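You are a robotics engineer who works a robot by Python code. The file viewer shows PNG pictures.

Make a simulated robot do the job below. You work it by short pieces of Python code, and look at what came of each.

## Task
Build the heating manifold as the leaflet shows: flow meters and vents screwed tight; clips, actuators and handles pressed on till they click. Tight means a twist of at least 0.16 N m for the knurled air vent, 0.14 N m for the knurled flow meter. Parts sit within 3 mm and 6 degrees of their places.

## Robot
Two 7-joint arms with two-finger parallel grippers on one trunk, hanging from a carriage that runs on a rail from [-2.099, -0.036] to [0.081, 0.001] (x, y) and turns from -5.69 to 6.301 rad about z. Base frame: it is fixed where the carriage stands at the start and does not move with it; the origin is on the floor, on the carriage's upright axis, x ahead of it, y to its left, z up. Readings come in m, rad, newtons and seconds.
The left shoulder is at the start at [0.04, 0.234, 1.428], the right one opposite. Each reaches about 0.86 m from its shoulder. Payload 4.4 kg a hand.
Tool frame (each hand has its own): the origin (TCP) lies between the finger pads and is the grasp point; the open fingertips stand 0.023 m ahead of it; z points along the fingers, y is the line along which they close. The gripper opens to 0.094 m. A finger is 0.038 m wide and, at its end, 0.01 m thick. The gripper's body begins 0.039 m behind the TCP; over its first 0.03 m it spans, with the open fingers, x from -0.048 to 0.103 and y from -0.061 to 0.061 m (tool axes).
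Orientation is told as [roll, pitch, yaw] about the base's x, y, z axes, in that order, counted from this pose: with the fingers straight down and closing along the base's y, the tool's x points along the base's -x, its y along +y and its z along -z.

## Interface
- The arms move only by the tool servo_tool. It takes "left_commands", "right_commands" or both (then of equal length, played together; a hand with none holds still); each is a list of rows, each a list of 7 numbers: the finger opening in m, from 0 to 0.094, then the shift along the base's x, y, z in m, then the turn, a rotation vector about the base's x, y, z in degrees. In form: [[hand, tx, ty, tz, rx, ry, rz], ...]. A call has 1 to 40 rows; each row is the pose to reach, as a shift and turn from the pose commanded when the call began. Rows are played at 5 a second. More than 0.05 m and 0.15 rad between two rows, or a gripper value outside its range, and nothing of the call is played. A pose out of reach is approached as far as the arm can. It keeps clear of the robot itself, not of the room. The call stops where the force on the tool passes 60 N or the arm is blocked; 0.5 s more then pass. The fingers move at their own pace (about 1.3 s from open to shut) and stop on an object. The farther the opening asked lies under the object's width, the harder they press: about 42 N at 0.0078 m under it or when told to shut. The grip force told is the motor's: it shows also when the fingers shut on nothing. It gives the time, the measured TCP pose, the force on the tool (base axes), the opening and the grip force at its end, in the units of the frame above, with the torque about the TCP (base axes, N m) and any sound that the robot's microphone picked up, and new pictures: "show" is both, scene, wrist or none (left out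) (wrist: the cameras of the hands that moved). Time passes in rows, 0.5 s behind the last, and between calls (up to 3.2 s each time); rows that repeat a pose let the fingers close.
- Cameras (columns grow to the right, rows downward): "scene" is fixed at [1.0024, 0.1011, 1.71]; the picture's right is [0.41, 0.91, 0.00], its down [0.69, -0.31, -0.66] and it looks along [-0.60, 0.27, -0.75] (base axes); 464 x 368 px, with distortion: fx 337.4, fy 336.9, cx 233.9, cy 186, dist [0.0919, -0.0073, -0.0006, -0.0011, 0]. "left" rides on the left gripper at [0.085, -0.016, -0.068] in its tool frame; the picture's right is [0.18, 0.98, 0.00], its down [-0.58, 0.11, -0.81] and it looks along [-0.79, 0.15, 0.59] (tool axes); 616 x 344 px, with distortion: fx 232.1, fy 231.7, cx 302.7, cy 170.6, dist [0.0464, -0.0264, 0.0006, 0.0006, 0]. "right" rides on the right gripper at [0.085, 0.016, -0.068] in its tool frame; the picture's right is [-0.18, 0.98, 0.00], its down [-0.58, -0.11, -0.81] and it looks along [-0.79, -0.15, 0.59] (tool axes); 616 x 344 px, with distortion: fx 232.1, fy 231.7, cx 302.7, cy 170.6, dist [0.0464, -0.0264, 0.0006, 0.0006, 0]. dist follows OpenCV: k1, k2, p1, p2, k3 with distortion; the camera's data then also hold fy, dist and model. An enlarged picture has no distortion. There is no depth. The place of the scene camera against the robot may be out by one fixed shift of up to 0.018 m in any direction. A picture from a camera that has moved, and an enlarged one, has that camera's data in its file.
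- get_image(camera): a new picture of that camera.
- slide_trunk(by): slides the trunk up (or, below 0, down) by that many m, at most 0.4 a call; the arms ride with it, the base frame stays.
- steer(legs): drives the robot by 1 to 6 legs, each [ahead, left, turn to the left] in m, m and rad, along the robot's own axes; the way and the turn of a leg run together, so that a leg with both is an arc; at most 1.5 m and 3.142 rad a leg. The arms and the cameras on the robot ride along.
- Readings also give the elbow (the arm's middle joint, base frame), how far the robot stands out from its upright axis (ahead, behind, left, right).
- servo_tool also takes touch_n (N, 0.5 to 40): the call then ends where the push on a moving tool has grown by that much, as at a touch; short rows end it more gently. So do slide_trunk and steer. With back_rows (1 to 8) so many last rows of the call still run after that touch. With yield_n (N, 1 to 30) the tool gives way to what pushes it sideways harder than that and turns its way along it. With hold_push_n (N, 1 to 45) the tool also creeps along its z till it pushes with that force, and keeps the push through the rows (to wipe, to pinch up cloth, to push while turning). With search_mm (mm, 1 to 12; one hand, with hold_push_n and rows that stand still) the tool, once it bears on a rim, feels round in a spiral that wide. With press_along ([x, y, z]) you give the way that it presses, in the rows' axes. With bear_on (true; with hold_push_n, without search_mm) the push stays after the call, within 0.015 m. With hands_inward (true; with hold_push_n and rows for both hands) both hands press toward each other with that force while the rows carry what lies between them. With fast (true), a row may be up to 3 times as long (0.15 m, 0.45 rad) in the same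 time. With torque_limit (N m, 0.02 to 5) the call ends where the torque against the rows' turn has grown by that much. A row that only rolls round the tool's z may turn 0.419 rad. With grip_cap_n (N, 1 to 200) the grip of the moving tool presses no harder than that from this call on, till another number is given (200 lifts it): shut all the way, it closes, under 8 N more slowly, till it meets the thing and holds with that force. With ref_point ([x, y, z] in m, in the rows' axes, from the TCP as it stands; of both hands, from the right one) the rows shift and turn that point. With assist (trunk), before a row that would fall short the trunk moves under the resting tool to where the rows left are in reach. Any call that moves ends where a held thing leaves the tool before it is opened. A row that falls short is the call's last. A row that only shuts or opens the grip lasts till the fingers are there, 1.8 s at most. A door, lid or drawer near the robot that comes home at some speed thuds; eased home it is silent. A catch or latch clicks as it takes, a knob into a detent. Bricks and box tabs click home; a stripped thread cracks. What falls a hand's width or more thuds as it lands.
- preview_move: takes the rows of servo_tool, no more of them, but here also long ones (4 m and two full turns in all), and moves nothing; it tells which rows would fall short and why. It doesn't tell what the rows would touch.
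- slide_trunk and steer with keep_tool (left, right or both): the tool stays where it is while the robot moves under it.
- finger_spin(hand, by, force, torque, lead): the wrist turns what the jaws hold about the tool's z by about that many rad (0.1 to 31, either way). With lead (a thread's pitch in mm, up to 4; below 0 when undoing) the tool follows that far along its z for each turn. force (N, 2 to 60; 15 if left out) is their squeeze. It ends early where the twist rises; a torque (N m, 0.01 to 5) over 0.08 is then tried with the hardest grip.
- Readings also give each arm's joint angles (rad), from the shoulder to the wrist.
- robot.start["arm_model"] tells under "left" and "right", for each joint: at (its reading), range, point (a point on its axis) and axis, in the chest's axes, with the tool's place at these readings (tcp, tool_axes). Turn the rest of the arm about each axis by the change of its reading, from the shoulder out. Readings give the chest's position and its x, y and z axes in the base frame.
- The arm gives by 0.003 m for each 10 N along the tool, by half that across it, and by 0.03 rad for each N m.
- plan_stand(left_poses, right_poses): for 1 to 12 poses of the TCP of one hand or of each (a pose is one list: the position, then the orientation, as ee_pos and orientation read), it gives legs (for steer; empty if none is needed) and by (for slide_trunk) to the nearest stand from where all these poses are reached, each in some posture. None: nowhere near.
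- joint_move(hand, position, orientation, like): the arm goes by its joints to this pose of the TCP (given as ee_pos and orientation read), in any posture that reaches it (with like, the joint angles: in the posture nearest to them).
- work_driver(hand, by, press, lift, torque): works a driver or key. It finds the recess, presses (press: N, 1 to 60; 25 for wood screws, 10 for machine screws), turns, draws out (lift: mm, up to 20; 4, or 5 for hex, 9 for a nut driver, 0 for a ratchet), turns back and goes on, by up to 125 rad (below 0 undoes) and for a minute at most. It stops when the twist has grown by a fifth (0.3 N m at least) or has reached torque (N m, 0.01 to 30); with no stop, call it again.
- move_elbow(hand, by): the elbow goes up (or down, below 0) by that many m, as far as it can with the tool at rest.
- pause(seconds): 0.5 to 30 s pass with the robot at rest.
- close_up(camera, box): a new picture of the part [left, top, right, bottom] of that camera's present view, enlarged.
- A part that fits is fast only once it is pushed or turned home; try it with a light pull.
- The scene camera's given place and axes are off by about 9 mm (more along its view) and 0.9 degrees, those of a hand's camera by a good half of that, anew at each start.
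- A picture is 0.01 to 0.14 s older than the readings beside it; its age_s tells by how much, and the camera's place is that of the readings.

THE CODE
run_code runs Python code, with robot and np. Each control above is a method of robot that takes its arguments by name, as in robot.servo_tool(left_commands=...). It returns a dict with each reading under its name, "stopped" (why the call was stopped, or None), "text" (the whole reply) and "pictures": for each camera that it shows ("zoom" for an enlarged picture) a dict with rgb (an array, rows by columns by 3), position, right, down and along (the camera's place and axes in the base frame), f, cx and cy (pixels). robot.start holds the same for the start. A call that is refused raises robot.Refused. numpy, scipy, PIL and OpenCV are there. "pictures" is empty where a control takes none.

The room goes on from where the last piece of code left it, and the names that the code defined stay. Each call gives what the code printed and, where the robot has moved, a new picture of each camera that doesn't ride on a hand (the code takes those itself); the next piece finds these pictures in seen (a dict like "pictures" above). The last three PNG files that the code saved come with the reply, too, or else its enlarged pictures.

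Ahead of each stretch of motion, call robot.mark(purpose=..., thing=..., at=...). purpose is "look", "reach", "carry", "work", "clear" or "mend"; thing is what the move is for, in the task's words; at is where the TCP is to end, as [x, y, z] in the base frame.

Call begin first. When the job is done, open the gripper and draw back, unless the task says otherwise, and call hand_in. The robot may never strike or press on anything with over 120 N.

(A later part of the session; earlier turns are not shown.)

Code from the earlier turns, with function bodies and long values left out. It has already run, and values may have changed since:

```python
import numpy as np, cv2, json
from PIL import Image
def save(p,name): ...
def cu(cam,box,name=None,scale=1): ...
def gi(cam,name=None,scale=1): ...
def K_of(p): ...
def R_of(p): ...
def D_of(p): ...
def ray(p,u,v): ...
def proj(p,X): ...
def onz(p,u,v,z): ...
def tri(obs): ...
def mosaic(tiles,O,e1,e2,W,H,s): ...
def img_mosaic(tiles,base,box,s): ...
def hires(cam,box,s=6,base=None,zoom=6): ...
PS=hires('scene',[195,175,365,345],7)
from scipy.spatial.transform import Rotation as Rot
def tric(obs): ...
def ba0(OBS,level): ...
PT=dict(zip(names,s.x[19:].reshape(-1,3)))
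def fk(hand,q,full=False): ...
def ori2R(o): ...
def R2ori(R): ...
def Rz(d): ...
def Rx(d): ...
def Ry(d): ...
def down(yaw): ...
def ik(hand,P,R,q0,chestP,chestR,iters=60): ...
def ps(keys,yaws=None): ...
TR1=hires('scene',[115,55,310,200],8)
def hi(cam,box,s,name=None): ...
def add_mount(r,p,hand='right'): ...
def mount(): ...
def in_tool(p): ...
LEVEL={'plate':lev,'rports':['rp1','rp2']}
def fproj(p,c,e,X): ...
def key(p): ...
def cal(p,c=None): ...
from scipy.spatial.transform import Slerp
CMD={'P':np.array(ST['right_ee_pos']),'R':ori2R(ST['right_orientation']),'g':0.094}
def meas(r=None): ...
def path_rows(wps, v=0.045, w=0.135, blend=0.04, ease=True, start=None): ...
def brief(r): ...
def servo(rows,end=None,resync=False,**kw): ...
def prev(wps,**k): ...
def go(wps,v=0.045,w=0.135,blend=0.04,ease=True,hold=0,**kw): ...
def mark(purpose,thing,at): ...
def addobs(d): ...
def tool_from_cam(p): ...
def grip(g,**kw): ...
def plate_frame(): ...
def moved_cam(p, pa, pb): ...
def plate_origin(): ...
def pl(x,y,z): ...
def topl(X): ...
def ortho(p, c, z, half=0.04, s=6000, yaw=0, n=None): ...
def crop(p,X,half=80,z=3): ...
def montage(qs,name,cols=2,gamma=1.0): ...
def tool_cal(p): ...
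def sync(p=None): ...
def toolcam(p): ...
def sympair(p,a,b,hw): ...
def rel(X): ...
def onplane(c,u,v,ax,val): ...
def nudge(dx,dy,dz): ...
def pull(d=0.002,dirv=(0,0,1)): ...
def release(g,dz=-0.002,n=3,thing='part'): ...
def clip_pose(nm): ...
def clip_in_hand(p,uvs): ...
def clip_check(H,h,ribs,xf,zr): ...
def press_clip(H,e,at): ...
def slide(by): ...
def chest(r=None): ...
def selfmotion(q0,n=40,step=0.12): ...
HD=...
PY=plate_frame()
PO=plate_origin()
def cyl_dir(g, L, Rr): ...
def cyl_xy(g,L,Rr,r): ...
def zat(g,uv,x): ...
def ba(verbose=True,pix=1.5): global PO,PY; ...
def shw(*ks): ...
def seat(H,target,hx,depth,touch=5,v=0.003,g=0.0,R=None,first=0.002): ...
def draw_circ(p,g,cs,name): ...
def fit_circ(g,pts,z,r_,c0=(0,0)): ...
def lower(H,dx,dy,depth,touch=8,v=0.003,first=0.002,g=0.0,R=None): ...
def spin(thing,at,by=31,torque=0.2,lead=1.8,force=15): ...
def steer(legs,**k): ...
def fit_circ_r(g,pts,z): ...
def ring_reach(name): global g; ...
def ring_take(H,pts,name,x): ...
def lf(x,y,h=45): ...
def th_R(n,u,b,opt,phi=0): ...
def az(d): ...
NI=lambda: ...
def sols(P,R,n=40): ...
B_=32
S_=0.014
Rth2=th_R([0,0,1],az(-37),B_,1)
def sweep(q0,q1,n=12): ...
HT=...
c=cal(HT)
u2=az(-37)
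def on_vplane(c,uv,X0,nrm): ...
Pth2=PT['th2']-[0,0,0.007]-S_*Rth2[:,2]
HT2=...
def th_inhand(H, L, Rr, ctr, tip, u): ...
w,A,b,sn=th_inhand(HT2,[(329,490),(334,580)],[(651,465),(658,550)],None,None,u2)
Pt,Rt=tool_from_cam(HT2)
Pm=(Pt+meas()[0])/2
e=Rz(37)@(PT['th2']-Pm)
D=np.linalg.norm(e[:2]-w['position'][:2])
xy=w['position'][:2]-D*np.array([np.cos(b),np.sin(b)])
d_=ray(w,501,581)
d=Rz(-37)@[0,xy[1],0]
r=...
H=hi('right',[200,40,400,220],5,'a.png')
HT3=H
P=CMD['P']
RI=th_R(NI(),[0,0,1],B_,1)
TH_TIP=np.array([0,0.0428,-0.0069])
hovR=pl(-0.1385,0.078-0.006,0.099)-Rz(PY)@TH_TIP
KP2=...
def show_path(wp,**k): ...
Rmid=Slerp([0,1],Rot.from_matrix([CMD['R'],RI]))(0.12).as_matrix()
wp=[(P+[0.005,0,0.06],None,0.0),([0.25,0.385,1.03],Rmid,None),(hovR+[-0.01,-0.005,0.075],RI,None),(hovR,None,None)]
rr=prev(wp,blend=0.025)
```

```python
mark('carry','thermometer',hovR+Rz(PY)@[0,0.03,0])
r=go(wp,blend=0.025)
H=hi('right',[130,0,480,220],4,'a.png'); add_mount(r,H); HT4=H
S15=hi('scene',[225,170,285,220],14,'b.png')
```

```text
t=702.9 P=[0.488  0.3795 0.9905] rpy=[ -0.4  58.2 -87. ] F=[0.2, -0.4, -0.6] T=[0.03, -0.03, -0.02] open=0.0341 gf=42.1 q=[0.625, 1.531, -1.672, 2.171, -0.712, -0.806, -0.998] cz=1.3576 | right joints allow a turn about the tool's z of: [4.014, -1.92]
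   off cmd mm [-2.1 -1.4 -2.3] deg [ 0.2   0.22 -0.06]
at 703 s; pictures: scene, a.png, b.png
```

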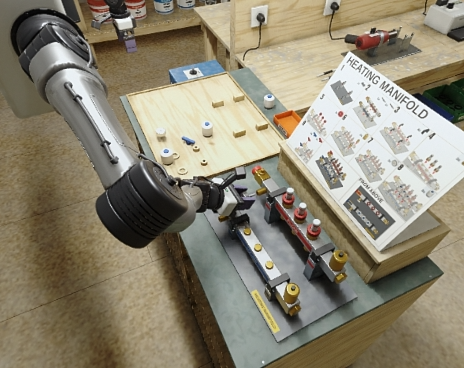

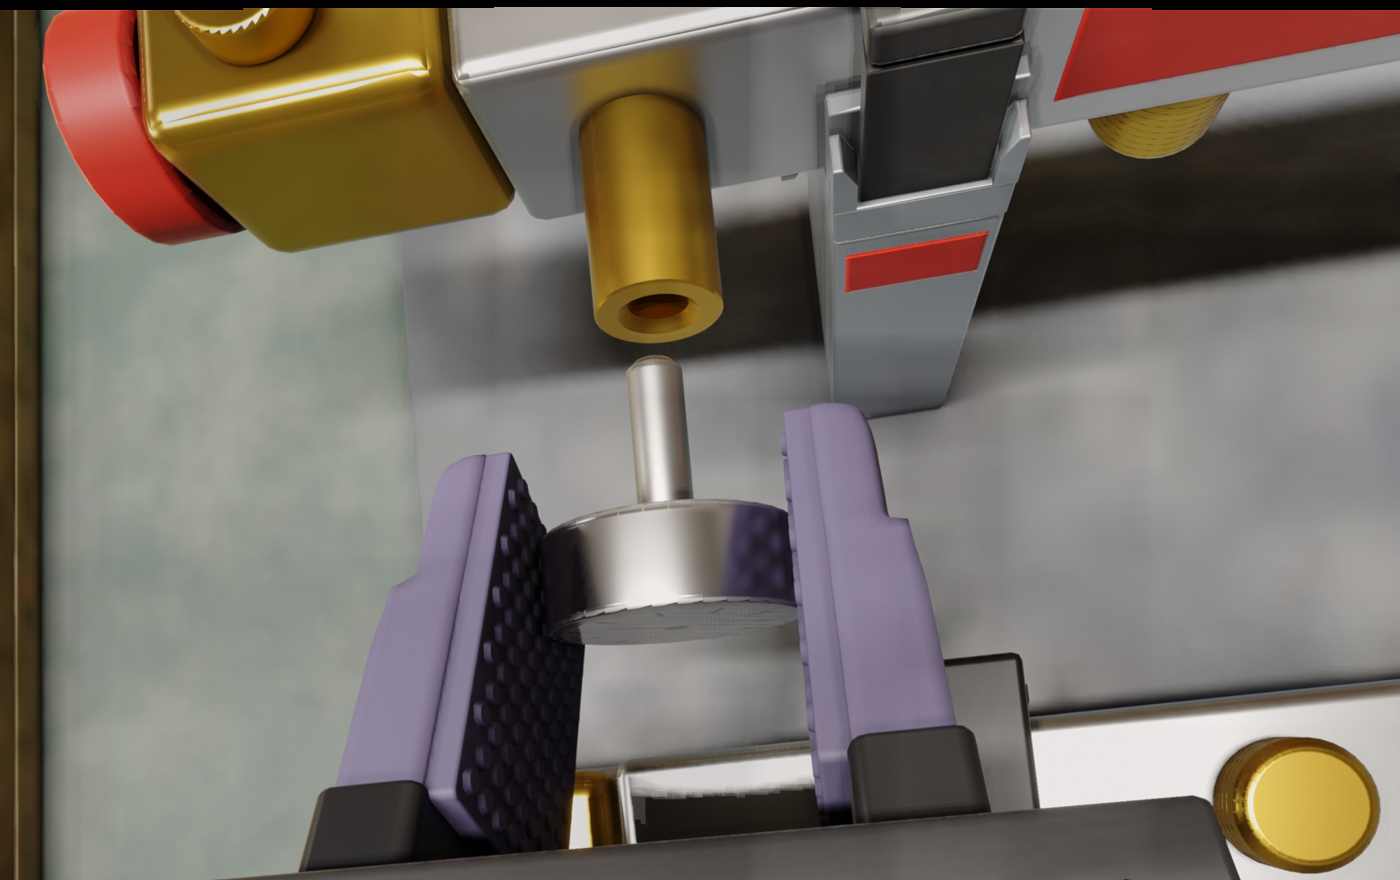

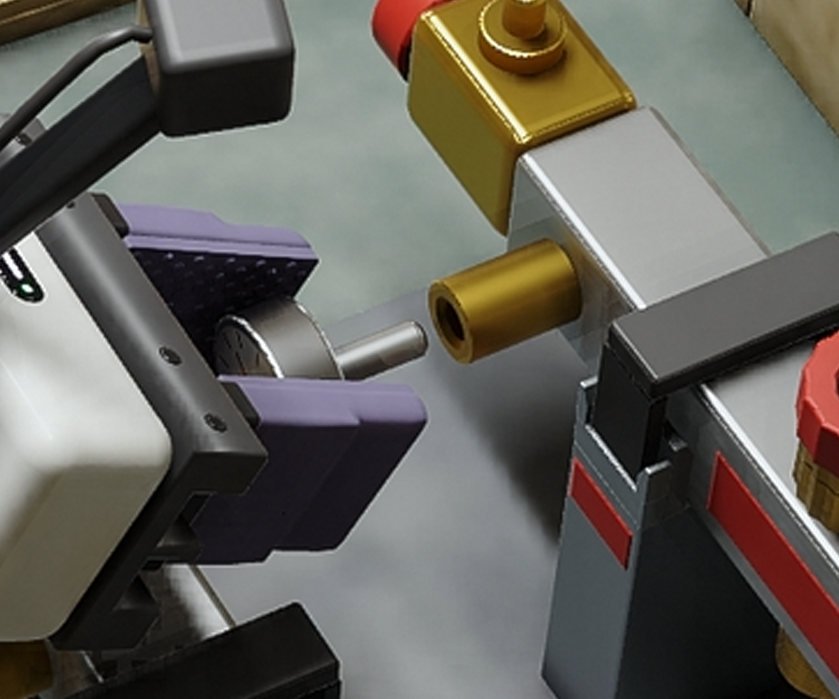

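```python
addobs({'Rpock':[(HT4,659,312)],'R1b':[(HT4,945,406)],'Bp1':[(HT4,1309,805)]})
s=ba(); shw('Rpock')
def line3(c1,a1,b1,c2,a2,b2):
    n1=np.cross(ray(c1,*a1),ray(c1,*b1)); n2=np.cross(ray(c2,*a2),ray(c2,*b2)); n1/=np.linalg.norm(n1); n2/=np.linalg.norm(n2)
    d=np.cross(n1,n2); d/=np.linalg.norm(d); d=Rz(-PY)@d; d*=np.sign(d[1])
    def at(y): 
        ey=Rz(PY)@[0,1.,0]
        return topl(np.linalg.solve(np.array([n1,n2,ey]),[n1@c1['position'],n2@c2['position'],ey@PO+y]))*1000
    return d,at
c1,c2=cal(HT4),cal(S15)
M,res=tri([(c1,659,312),(c2,450,320)]); M=topl(M)*1000; print('mouth',M.round(1),res*1000)
T_,res=tri([(c1,654,366),(c2,418,337)]); T_=topl(T_)*1000; print('tip',T_.round(1),res*1000)
d,at=line3(c1,(655,372),(665,495),c2,(414,338),(345,365)); print('stem dir',d.round(3),at(T_[1]/1000).round(1),at(M[1]/1000).round(1))
d2,at2=line3(c1,(659,312),(643,130),c2,(450,320),(562,279)); print('pocket dir',d2.round(3),at2(M[1]/1000).round(1))
Pt,Rt=tool_cal(HT4); print('by model',(topl(Pt+Rt@RI.T@Rz(PY)@TH_TIP)*1000).round(1))
```

```text
right [  0.8  -1.  -10.4] [-0.07  0.54  0.03] cost 137.5 rms 0.86 PY 3.41 PO [0.6302 0.3601 0.8872]
  big standc right 1405 447 [-0.6  6. ]
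{'Rpock': [-138.6, 77.9, 99.2]}
mouth [-138.5   77.2   99.9] [0.27120025 0.27120025]
tip [-140.6   71.4   95.5] [0.41867247 0.41867247]
stem dir [0.018 1.    0.006] [-140.5   71.4   95.7] [-140.4   77.2   95.7]
pocket dir [ 0.004  0.999 -0.048] [-138.5   77.2   99.7]
by model [-140.7   71.4   97.6]
at 703 s; pictures: none, as the robot has not moved
```

```python
Pg,Rg=sync(HT4)
mark('work','thermometer',hovR+Rz(PY)@[0,0.031,0])
r=go([(nudge(0.002,0.002,0.0032),Rg,0.0),(nudge(0.002,0.035,0.0032),None,0.0)],v=0.004,blend=0.001,touch_n=10)
print((topl(meas()[0])*1000).round(1))
H=hi('right',[200,20,400,200],4,'a.png')
```

```text
t=706.1 P=[0.4883 0.4106 0.9958] rpy=[ -0.7  57.9 -87. ] F=[-2.2, -3.4, -2.7] T=[-0.04, 0.02, 0.08] open=0.0341 gf=41.9 q=[0.665, 1.504, -1.623, 2.126, -0.613, -0.742, -1.063] cz=1.3576 | right joints allow a turn about the tool's z of: [4.014, -1.92] / stopped in row 12 (right hand): the force on the tool changed by as much as was asked; the commanded pose now lies on the row's line, as far along as the tool got
   off cmd mm [0. 0. 0.] deg [0. 0. 0.]
[-138.6   58.9  108.6]
at 706 s; pictures: scene, a.png
```

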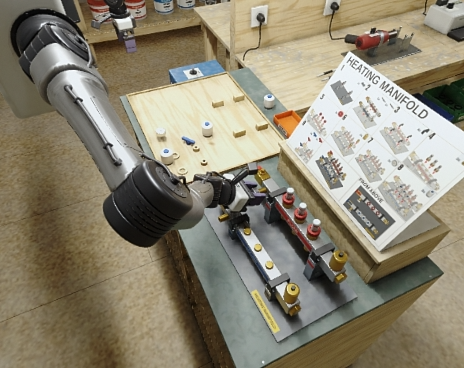

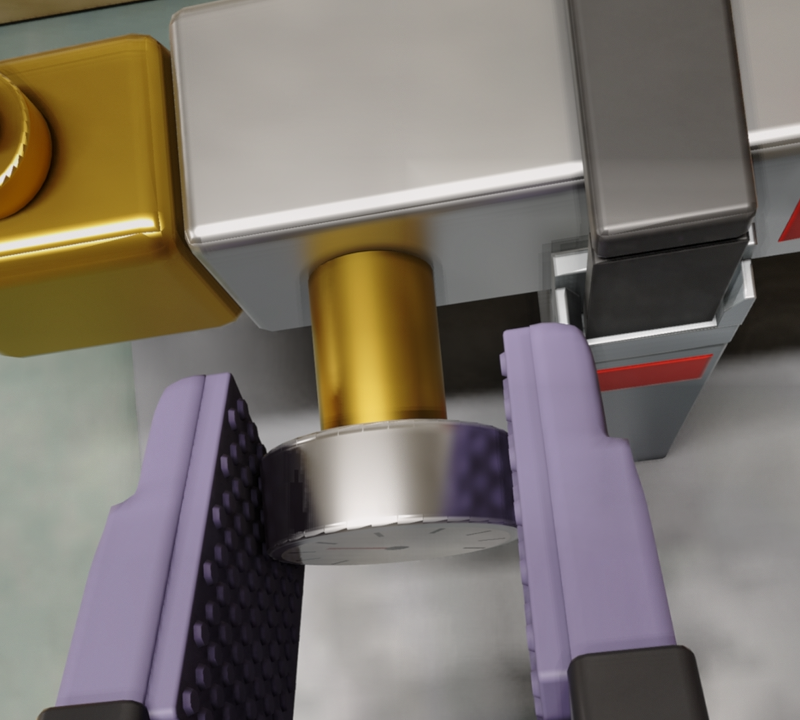

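```python
mark('clear','thermometer',CMD['P']+[0,-0.015,0.09])
b=Rz(PY)@[0,-1,0.6]
r=servo([[0.046,0,0,0,0,0,0]]*3+[[0.046,*(b*k),0,0,0] for k in (0.005,0.012,0.016)])
r=slide(0.08)
u1=az(-48); Rth1=th_R([0,0,1],u1,B_,1); Pth1=PT['th1']-[0,0,0.007]-S_*Rth1[:,2]
Rmid=Slerp([0,1],Rot.from_matrix([CMD['R'],Rth1]))(0.75).as_matrix()
wp=[([0.22,0.33,1.06],Rmid,0.056),(Pth1-0.085*Rth1[:,2]+[0,0.005,0.02],Rth1,None),(Pth1-0.05*Rth1[:,2]+[0,0,0.003],None,None)]
show_path(wp,blend=0.025); rr=prev(wp+[(Pth1,None,None)],blend=0.025)
cp,cR=chest(); q_,e=ik('right',Pth1,Rth1,[0.7,0.6,-1.6,2.1,0.3,-1.2,0.9],cp,cR); print(q_.round(2),e,cp+cR@fk('right',q_,True)[2][3])
```

```text
t=708.9 P=[0.4918 0.3973 1.0046] rpy=[ -0.6  57.9 -86.9] F=[-0.5, 0.2, 0.2] T=[0.0, -0.01, -0.02] open=0.0465 gf=0.1 q=[0.651, 1.546, -1.627, 2.173, -0.632, -0.752, -1.052] cz=1.3576 | right joints allow a turn about the tool's z of: [4.014, -1.92]
   off cmd mm [ 2.5  2.7 -0.8] deg [ 0.   -0.06  0.02]
t=710.5 P=[0.4906 0.3954 1.0868] rpy=[ -0.3  58.2 -86.7] F=[-0.2, -0.6, -0.7] T=[-0.03, 0.01, 0.01] open=0.0465 gf=0.1 q=[0.67, 1.548, -1.648, 2.173, -0.642, -0.756, -1.047] cz=1.4369 | 
[0.484 0.394 1.086] lowest [0.513 0.404 1.057] 1
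[0.454 0.386 1.083] lowest [0.479 0.39  1.049] 1
[0.418 0.378 1.08 ] lowest [0.436 0.375 1.042] 1
[0.382 0.369 1.076] lowest [0.392 0.361 1.036] 1
[0.346 0.36  1.072] lowest [0.347 0.348 1.032] 1
[0.31  0.352 1.069] lowest [0.302 0.337 1.03 ] 1
[0.274 0.343 1.065] lowest [0.294 0.331 1.03 ] 0
[0.238 0.334 1.062] lowest [0.25  0.351 1.024] 13
[0.192 0.311 1.053] lowest [0.2   0.323 1.012] 13
[0.137 0.273 1.039] lowest [0.139 0.281 0.996] 13
[0.084 0.239 1.02 ] lowest [0.08  0.244 0.977] 13
[0.068 0.244 0.978] lowest [0.064 0.249 0.935] 13
[0.068 0.244 0.978] lowest [0.064 0.249 0.935] 13
24 every row is in reach
[ 0.47  0.45 -1.66  1.97 -0.05 -1.2   1.09] 1.0906280748171947e-05 [0.42897261 0.2304265  1.12362859]
at 710 s; pictures: scene
```

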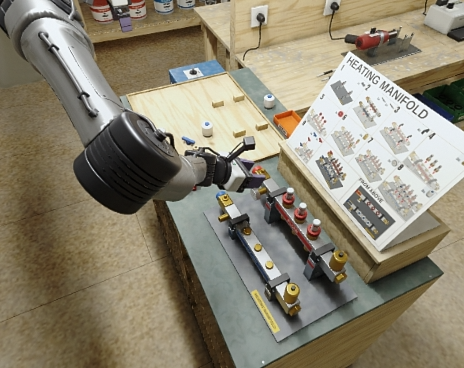

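```python
mark('reach','thermometer',Pth1)
r=go(wp+[(Pth1,None,None)],blend=0.025,v=0.04); print(r['right_elbow'])
H=hi('right',[200,40,400,220],5,'a.png'); add_mount(r,H); HU2=H
S16=hi('scene',[215,165,295,235],10,'b.png')
```

```text
t=715.9 P=[0.0509 0.266  0.9304] rpy=[-1.00e-01 -3.20e+01  1.32e+02] F=[-0.4, -0.8, 0.0] T=[-0.02, 0.01, 0.0] open=0.0564 gf=0.0 q=[0.185, 0.429, -1.318, 1.96, -0.093, -1.166, 0.768] cz=1.4384 | right joints allow a turn about the tool's z of: [2.618, -5.061]
   off cmd mm [ 0.4  2.7 -1.8] deg [ 0.04 -0.09 -0.11]
[0.4281, 0.1473, 1.0928]
at 716 s; pictures: scene, a.png, b.png
```

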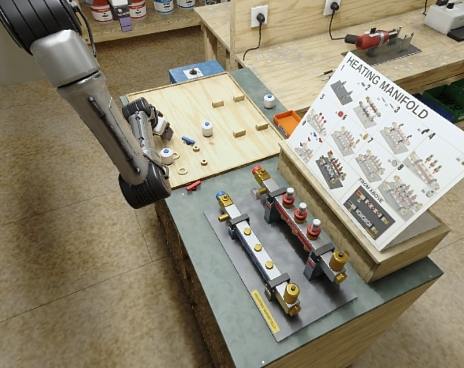

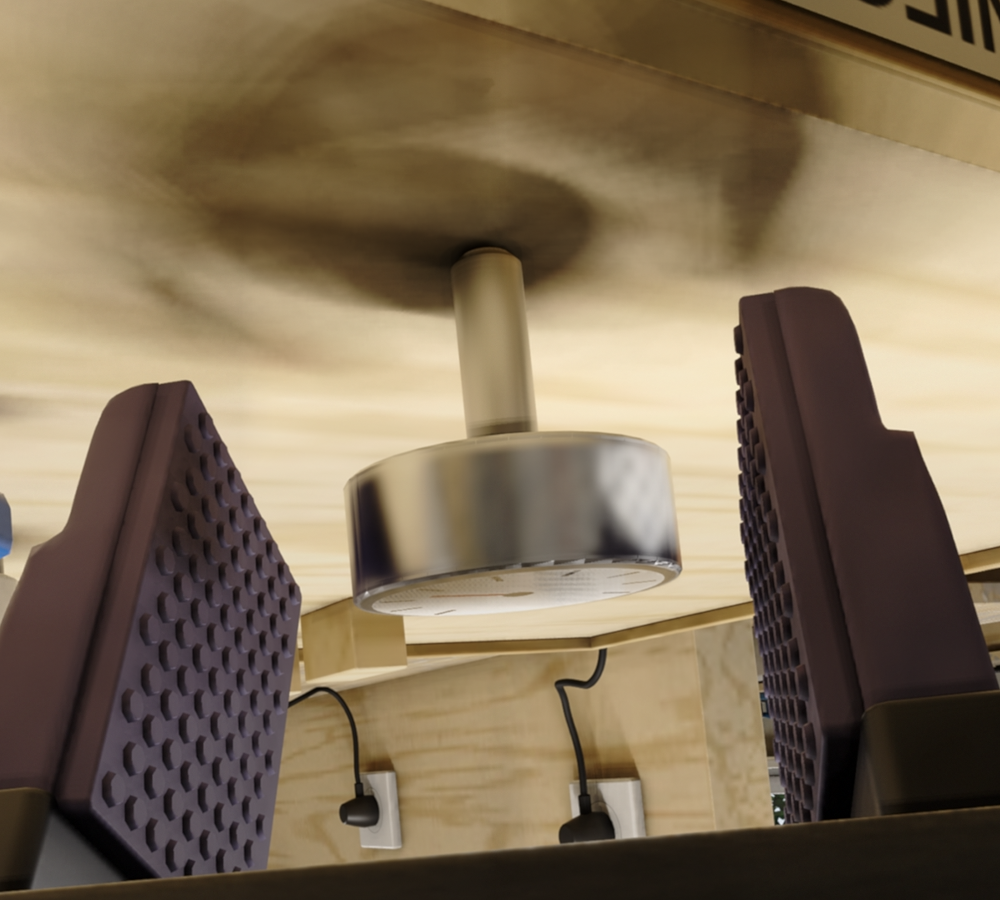

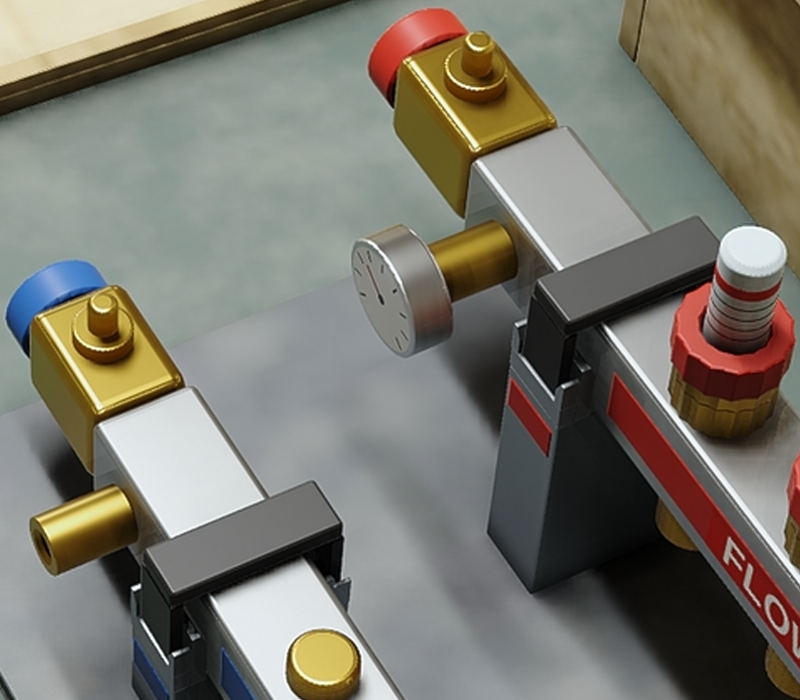

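```python
w,A,b,sn=th_inhand(HU2,[(345,500),(353,595)],[(670,470),(680,560)],None,None,u1)
D=0.01775/sn; xy=w['position'][:2]-D*np.array([np.cos(b),np.sin(b)]); print(xy*1000)
Pt,Rt=tool_from_cam(HU2); e=Rz(48)@(PT['th1']-(Pt+meas()[0])/2); print(e*1000)
d_=ray(w,519,594); X=w['position']+d_*(xy[0]-w['position'][0])/d_[0]; print(X*1000)
sync(HU2); d=Rz(-48)@[0,xy[1]-0.0002,0]+[0,0,0.001]; print(d)
r=servo([[0.056,*d,0,0,0],[0,*d,0,0,0]])
if r['right_grip_force']<30: r=grip(0.0)
H=hi('right',[200,40,400,220],5,'a.png'); add_mount(r,H); HU3=H
print(topl(onz(cal(S16),42,547,PO[2]+0.048))*1000)
```

```text
dist if r=17.5/18 0.12379427972166503 0.127331259142284
[-5.86984317 -2.40872815]
[-6.03867274 -2.6349588  -3.14550383]
[-5.86984317 -2.51662398 -3.61680605]
[-0.00193866 -0.00174558  0.001     ]
t=717.1 P=[0.0485 0.2633 0.9319] rpy=[  0. -32. 132.] F=[0.0, 0.3, 0.9] T=[0.03, 0.0, 0.02] open=0.0342 gf=42.0 q=[0.182, 0.422, -1.319, 1.962, -0.098, -1.173, 0.768] cz=1.4384 | right joints allow a turn about the tool's z of: [2.618, -5.061]
   off cmd mm [-1.1 -1.   0.4] deg [-0.04  0.06  0.06]
[-137.86149529  -43.42273042   48.        ]
at 717 s; pictures: scene, a.png
```

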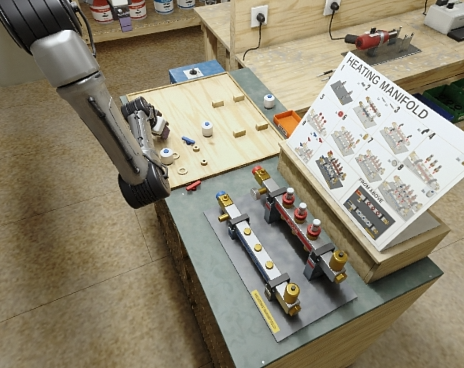

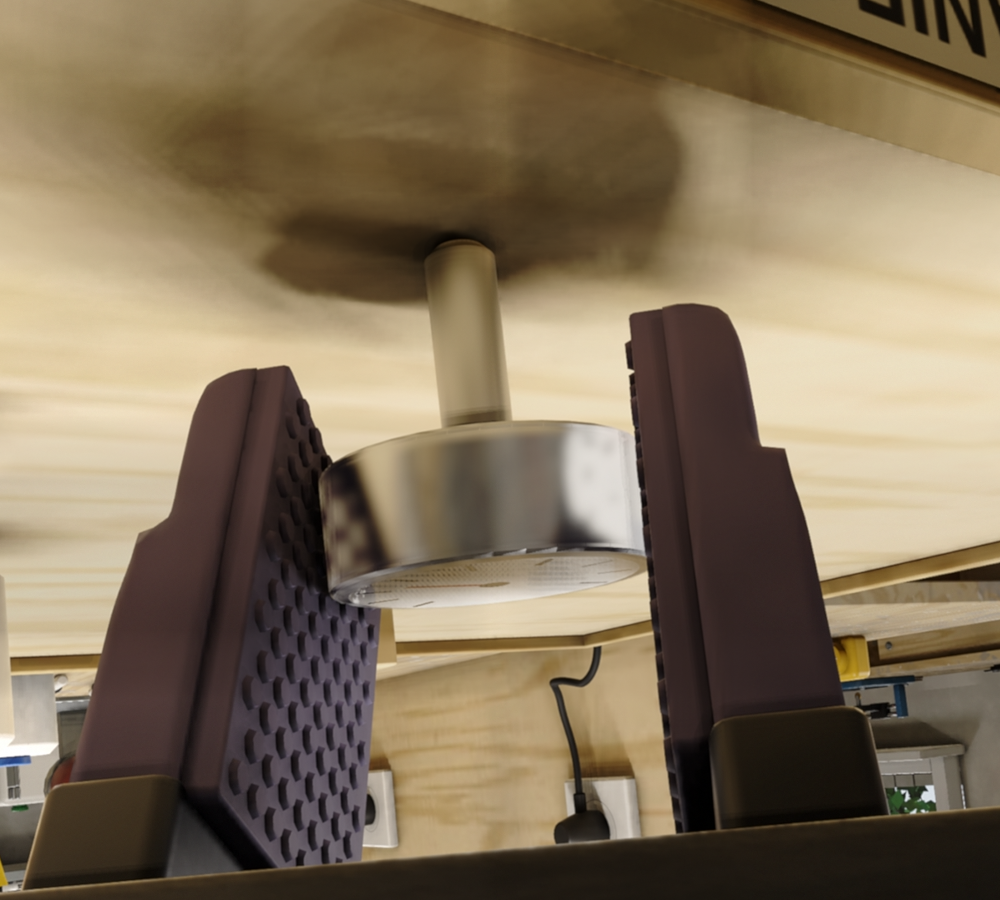

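```python
sync(HU3); P=CMD['P']
hovB=pl(-0.1373,-0.0425-0.007-0.0428,0.0555)
Rmid=Slerp([0,1],Rot.from_matrix([CMD['R'],RI]))(0.15).as_matrix()
wp=[(P+[0.003,0,0.06],None,0.0),([0.11,0.28,1.03],Rmid,None),(hovB+[-0.01,-0.01,0.08],RI,None),(hovB,None,None)]
show_path(wp,blend=0.025); rr=prev(wp+[(hovB+[-0.002,0.034,0],None,None)],blend=0.025)
if 'every row is in reach' in rr['text']:
    mark('carry','thermometer',hovB+Rz(PY)@[0,0.03,0])
    r=go(wp,blend=0.025); print(r['right_elbow'])
    H=hi('right',[130,0,480,220],4,'a.png'); add_mount(r,H); HU4=H
    S17=hi('scene',[195,195,255,245],14,'b.png')
```

```text
[0.05  0.264 0.947] lowest [0.045 0.269 0.904] 13
[0.067 0.268 1.001] lowest [0.065 0.274 0.958] 13
[0.105 0.277 1.025] lowest [0.11  0.287 0.982] 13
[0.148 0.277 1.029] lowest [0.158 0.291 0.989] 13
[0.193 0.273 1.028] lowest [0.206 0.292 0.992] 13
[0.237 0.27  1.028] lowest [0.223 0.254 0.991] 1
[0.282 0.266 1.027] lowest [0.277 0.252 0.987] 1
[0.326 0.263 1.026] lowest [0.331 0.251 0.985] 1
[0.371 0.259 1.025] lowest [0.384 0.252 0.986] 1
[0.415 0.256 1.024] lowest [0.436 0.255 0.988] 1
[0.459 0.252 1.023] lowest [0.486 0.258 0.991] 1
[0.493 0.254 0.989] lowest [0.522 0.265 0.96 ] 1
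[0.499 0.26  0.943] lowest [0.528 0.271 0.914] 1
[0.499 0.26  0.943] lowest [0.528 0.271 0.914] 1
26 every row is in reach
t=722.6 P=[0.4985 0.2593 0.9438] rpy=[  0.5  58.  -86.3] F=[-0.3, 0.8, -1.0] T=[-0.02, 0.02, 0.02] open=0.0342 gf=41.7 q=[0.515, 1.3, -2.058, 1.911, -1.093, -1.157, -0.641] cz=1.4366 | right joints allow a turn about the tool's z of: [3.665, -2.443]
   off cmd mm [-0.1 -0.4  1.1] deg [ 0.   -0.27 -0.15]
[0.6576, 0.143, 1.3191]
at 723 s; pictures: scene, a.png, b.png
```

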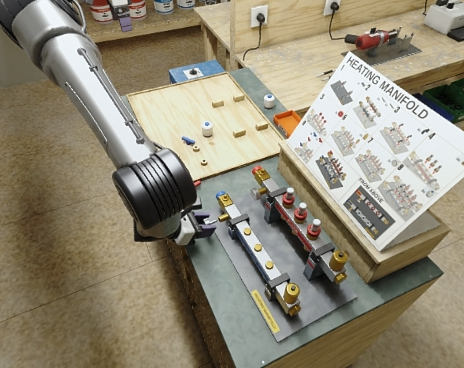

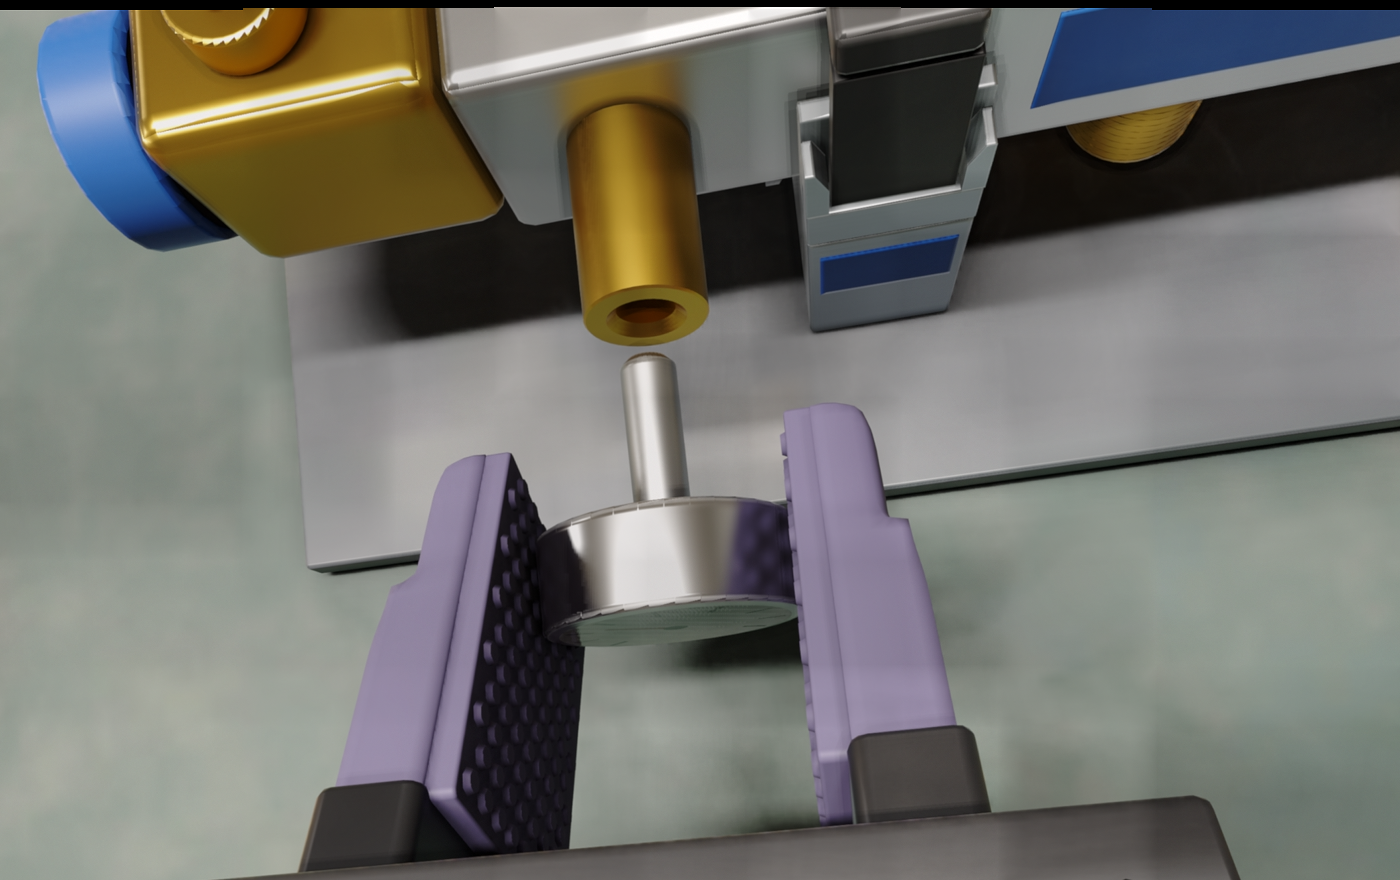

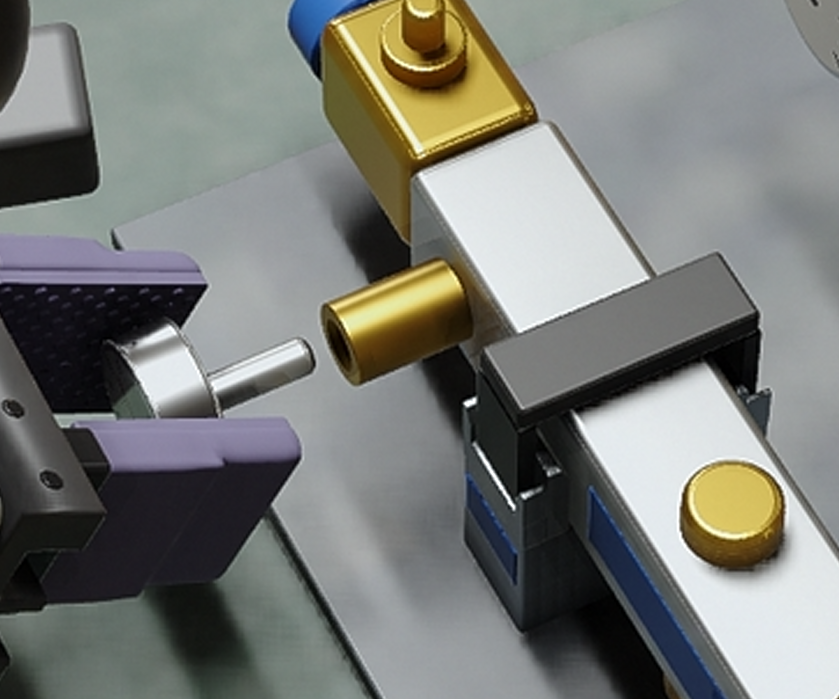

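```python
addobs({'P1':[(HU4,307,568)],'B1a':[(HU4,812,332)],'B1b':[(HU4,947,310),(PS,263,456)],'Bpock':[(HU4,646,316),(S17,341,344)]})
s=ba(); shw('Bpock')
c1,c2=cal(HU4),cal(S17)
M,res=tri([(c1,646,316),(c2,341,344)]); M=topl(M)*1000; print('mouth',M.round(1),res*1000)
T_,res=tri([(c1,649,363),(c2,307,355)]); T_=topl(T_)*1000; print('tip',T_.round(1),res*1000)
d,at=line3(c1,(649,370),(662,493),c2,(303,357),(216,392)); print('stem dir',d.round(3),at(T_[1]/1000).round(1),at(M[1]/1000).round(1))
Pt,Rt=tool_cal(HU4); print('tool',(topl(Pt)*1000).round(1),(topl(meas()[0])*1000).round(1))
e=(M-at(M[1]/1000))/1000; print(e)
if np.abs(e).max()<0.003:
    Pg,Rg=sync(HU4)
    mark('work','thermometer',hovB+Rz(PY)@[0,0.031,0])
    r=go([(nudge(e[0],0.002,0.7*e[2]),Rg,0.0),(nudge(e[0],0.037,0.7*e[2]),None,0.0)],v=0.004,blend=0.001,touch_n=10)
    print((topl(meas()[0])*1000).round(1))
    H=hi('right',[200,20,400,200],4,'a.png')
```

```text
right [  0.9  -0.9 -10.3] [-0.07  0.54  0.03] cost 139.1 rms 0.85 PY 3.42 PO [0.6304 0.3601 0.8872]
  big standc right 1405 447 [-0.6  6. ]
{'Bpock': [-137.3, -43.1, 49.5]}
mouth [-137.3  -43.1   49.4] [0.10144103 0.10144103]
tip [-137.3  -50.5   50.4] [0.20854163 0.20854163]
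stem dir [-0.006  1.    -0.03 ] [-137.6  -50.5   49.7] [-137.7  -43.1   49.5]
tool [-137.5  -92.8   56.8] [-137.6  -92.7   56.6]
[ 4.21910421e-04 -6.39488462e-17 -3.23357248e-05]
t=725.2 P=[0.4962 0.2915 0.9435] rpy=[  0.6  57.7 -86.4] F=[-0.2, -8.2, 2.4] T=[0.04, -0.07, 0.02] open=0.0342 gf=42.0 q=[0.559, 1.295, -2.016, 1.894, -1.04, -1.08, -0.665] cz=1.4377 | right joints allow a turn about the tool's z of: [3.665, -2.443]
   off cmd mm [-0.6 -4.7 -0.4] deg [-0.22 -0.07 -0.09]
[-138.   -60.4   56.3]
at 725 s; pictures: scene, a.png
```

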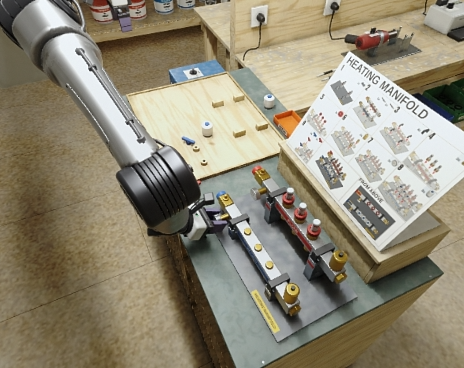

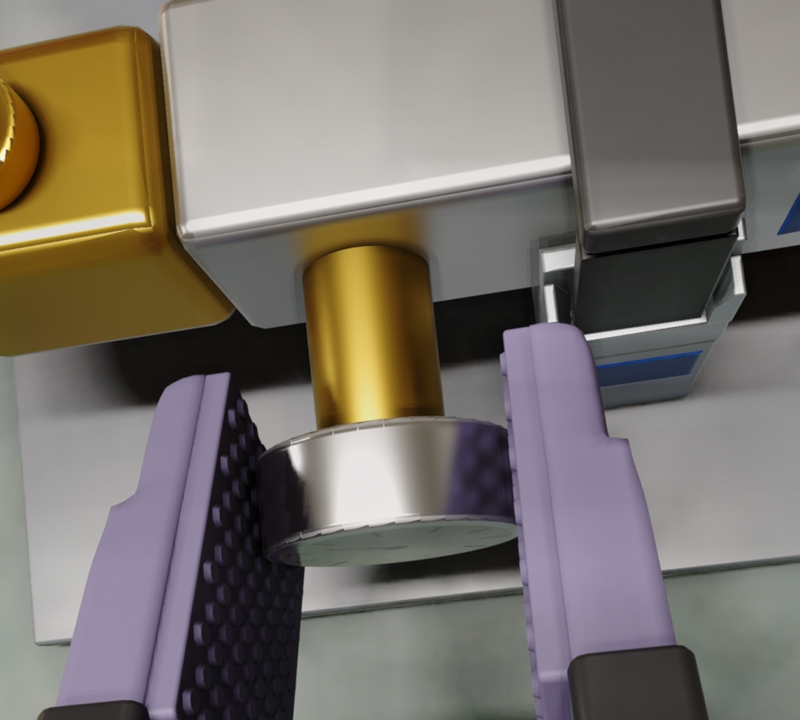

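```python
r=robot.get_image(camera='scene'); p=r['pictures']['scene']
Image.fromarray(p['rgb']).resize((1392,1104),Image.BICUBIC).save('s.png')
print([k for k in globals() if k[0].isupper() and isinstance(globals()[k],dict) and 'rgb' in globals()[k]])
import os; print(os.getcwd(), sorted(os.listdir('.'))[:200])
```

```text
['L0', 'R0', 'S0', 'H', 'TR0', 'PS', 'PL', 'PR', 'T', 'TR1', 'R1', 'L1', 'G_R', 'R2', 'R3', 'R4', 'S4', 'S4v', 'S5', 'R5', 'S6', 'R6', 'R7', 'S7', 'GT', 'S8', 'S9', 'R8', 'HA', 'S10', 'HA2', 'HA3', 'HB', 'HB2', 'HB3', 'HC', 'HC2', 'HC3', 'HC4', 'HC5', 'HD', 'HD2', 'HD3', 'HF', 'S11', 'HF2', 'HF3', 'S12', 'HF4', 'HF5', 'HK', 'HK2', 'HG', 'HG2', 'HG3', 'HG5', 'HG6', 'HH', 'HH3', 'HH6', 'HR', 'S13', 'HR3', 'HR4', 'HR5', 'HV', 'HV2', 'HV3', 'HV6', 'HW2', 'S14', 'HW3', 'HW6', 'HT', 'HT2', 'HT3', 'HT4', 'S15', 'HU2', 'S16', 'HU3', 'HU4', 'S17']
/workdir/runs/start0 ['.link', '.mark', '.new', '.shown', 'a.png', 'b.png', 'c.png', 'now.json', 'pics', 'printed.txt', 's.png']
at 725 s; pictures: s.png
```

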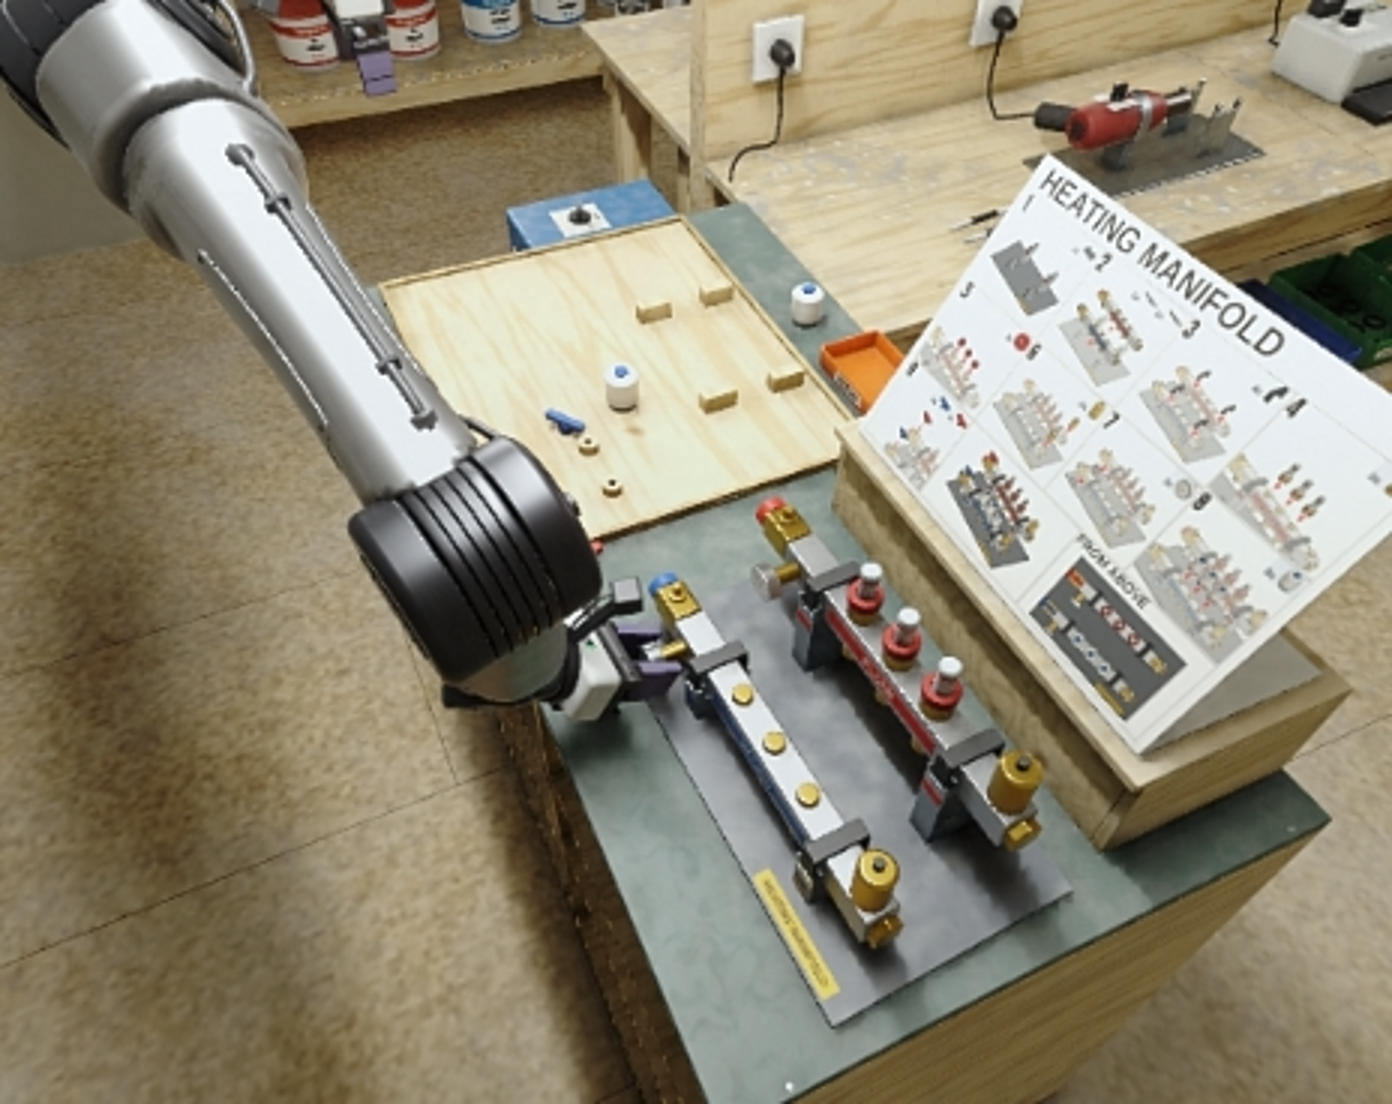

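```python
q=hi('scene',[370,150,464,245],12,'a.png')
q=hi('scene',[285,130,400,245],10,'b.png')
q=hi('right',[150,20,450,240],4,'c.png')
```

```text
at 725 s; pictures: a.png, b.png, c.png
```

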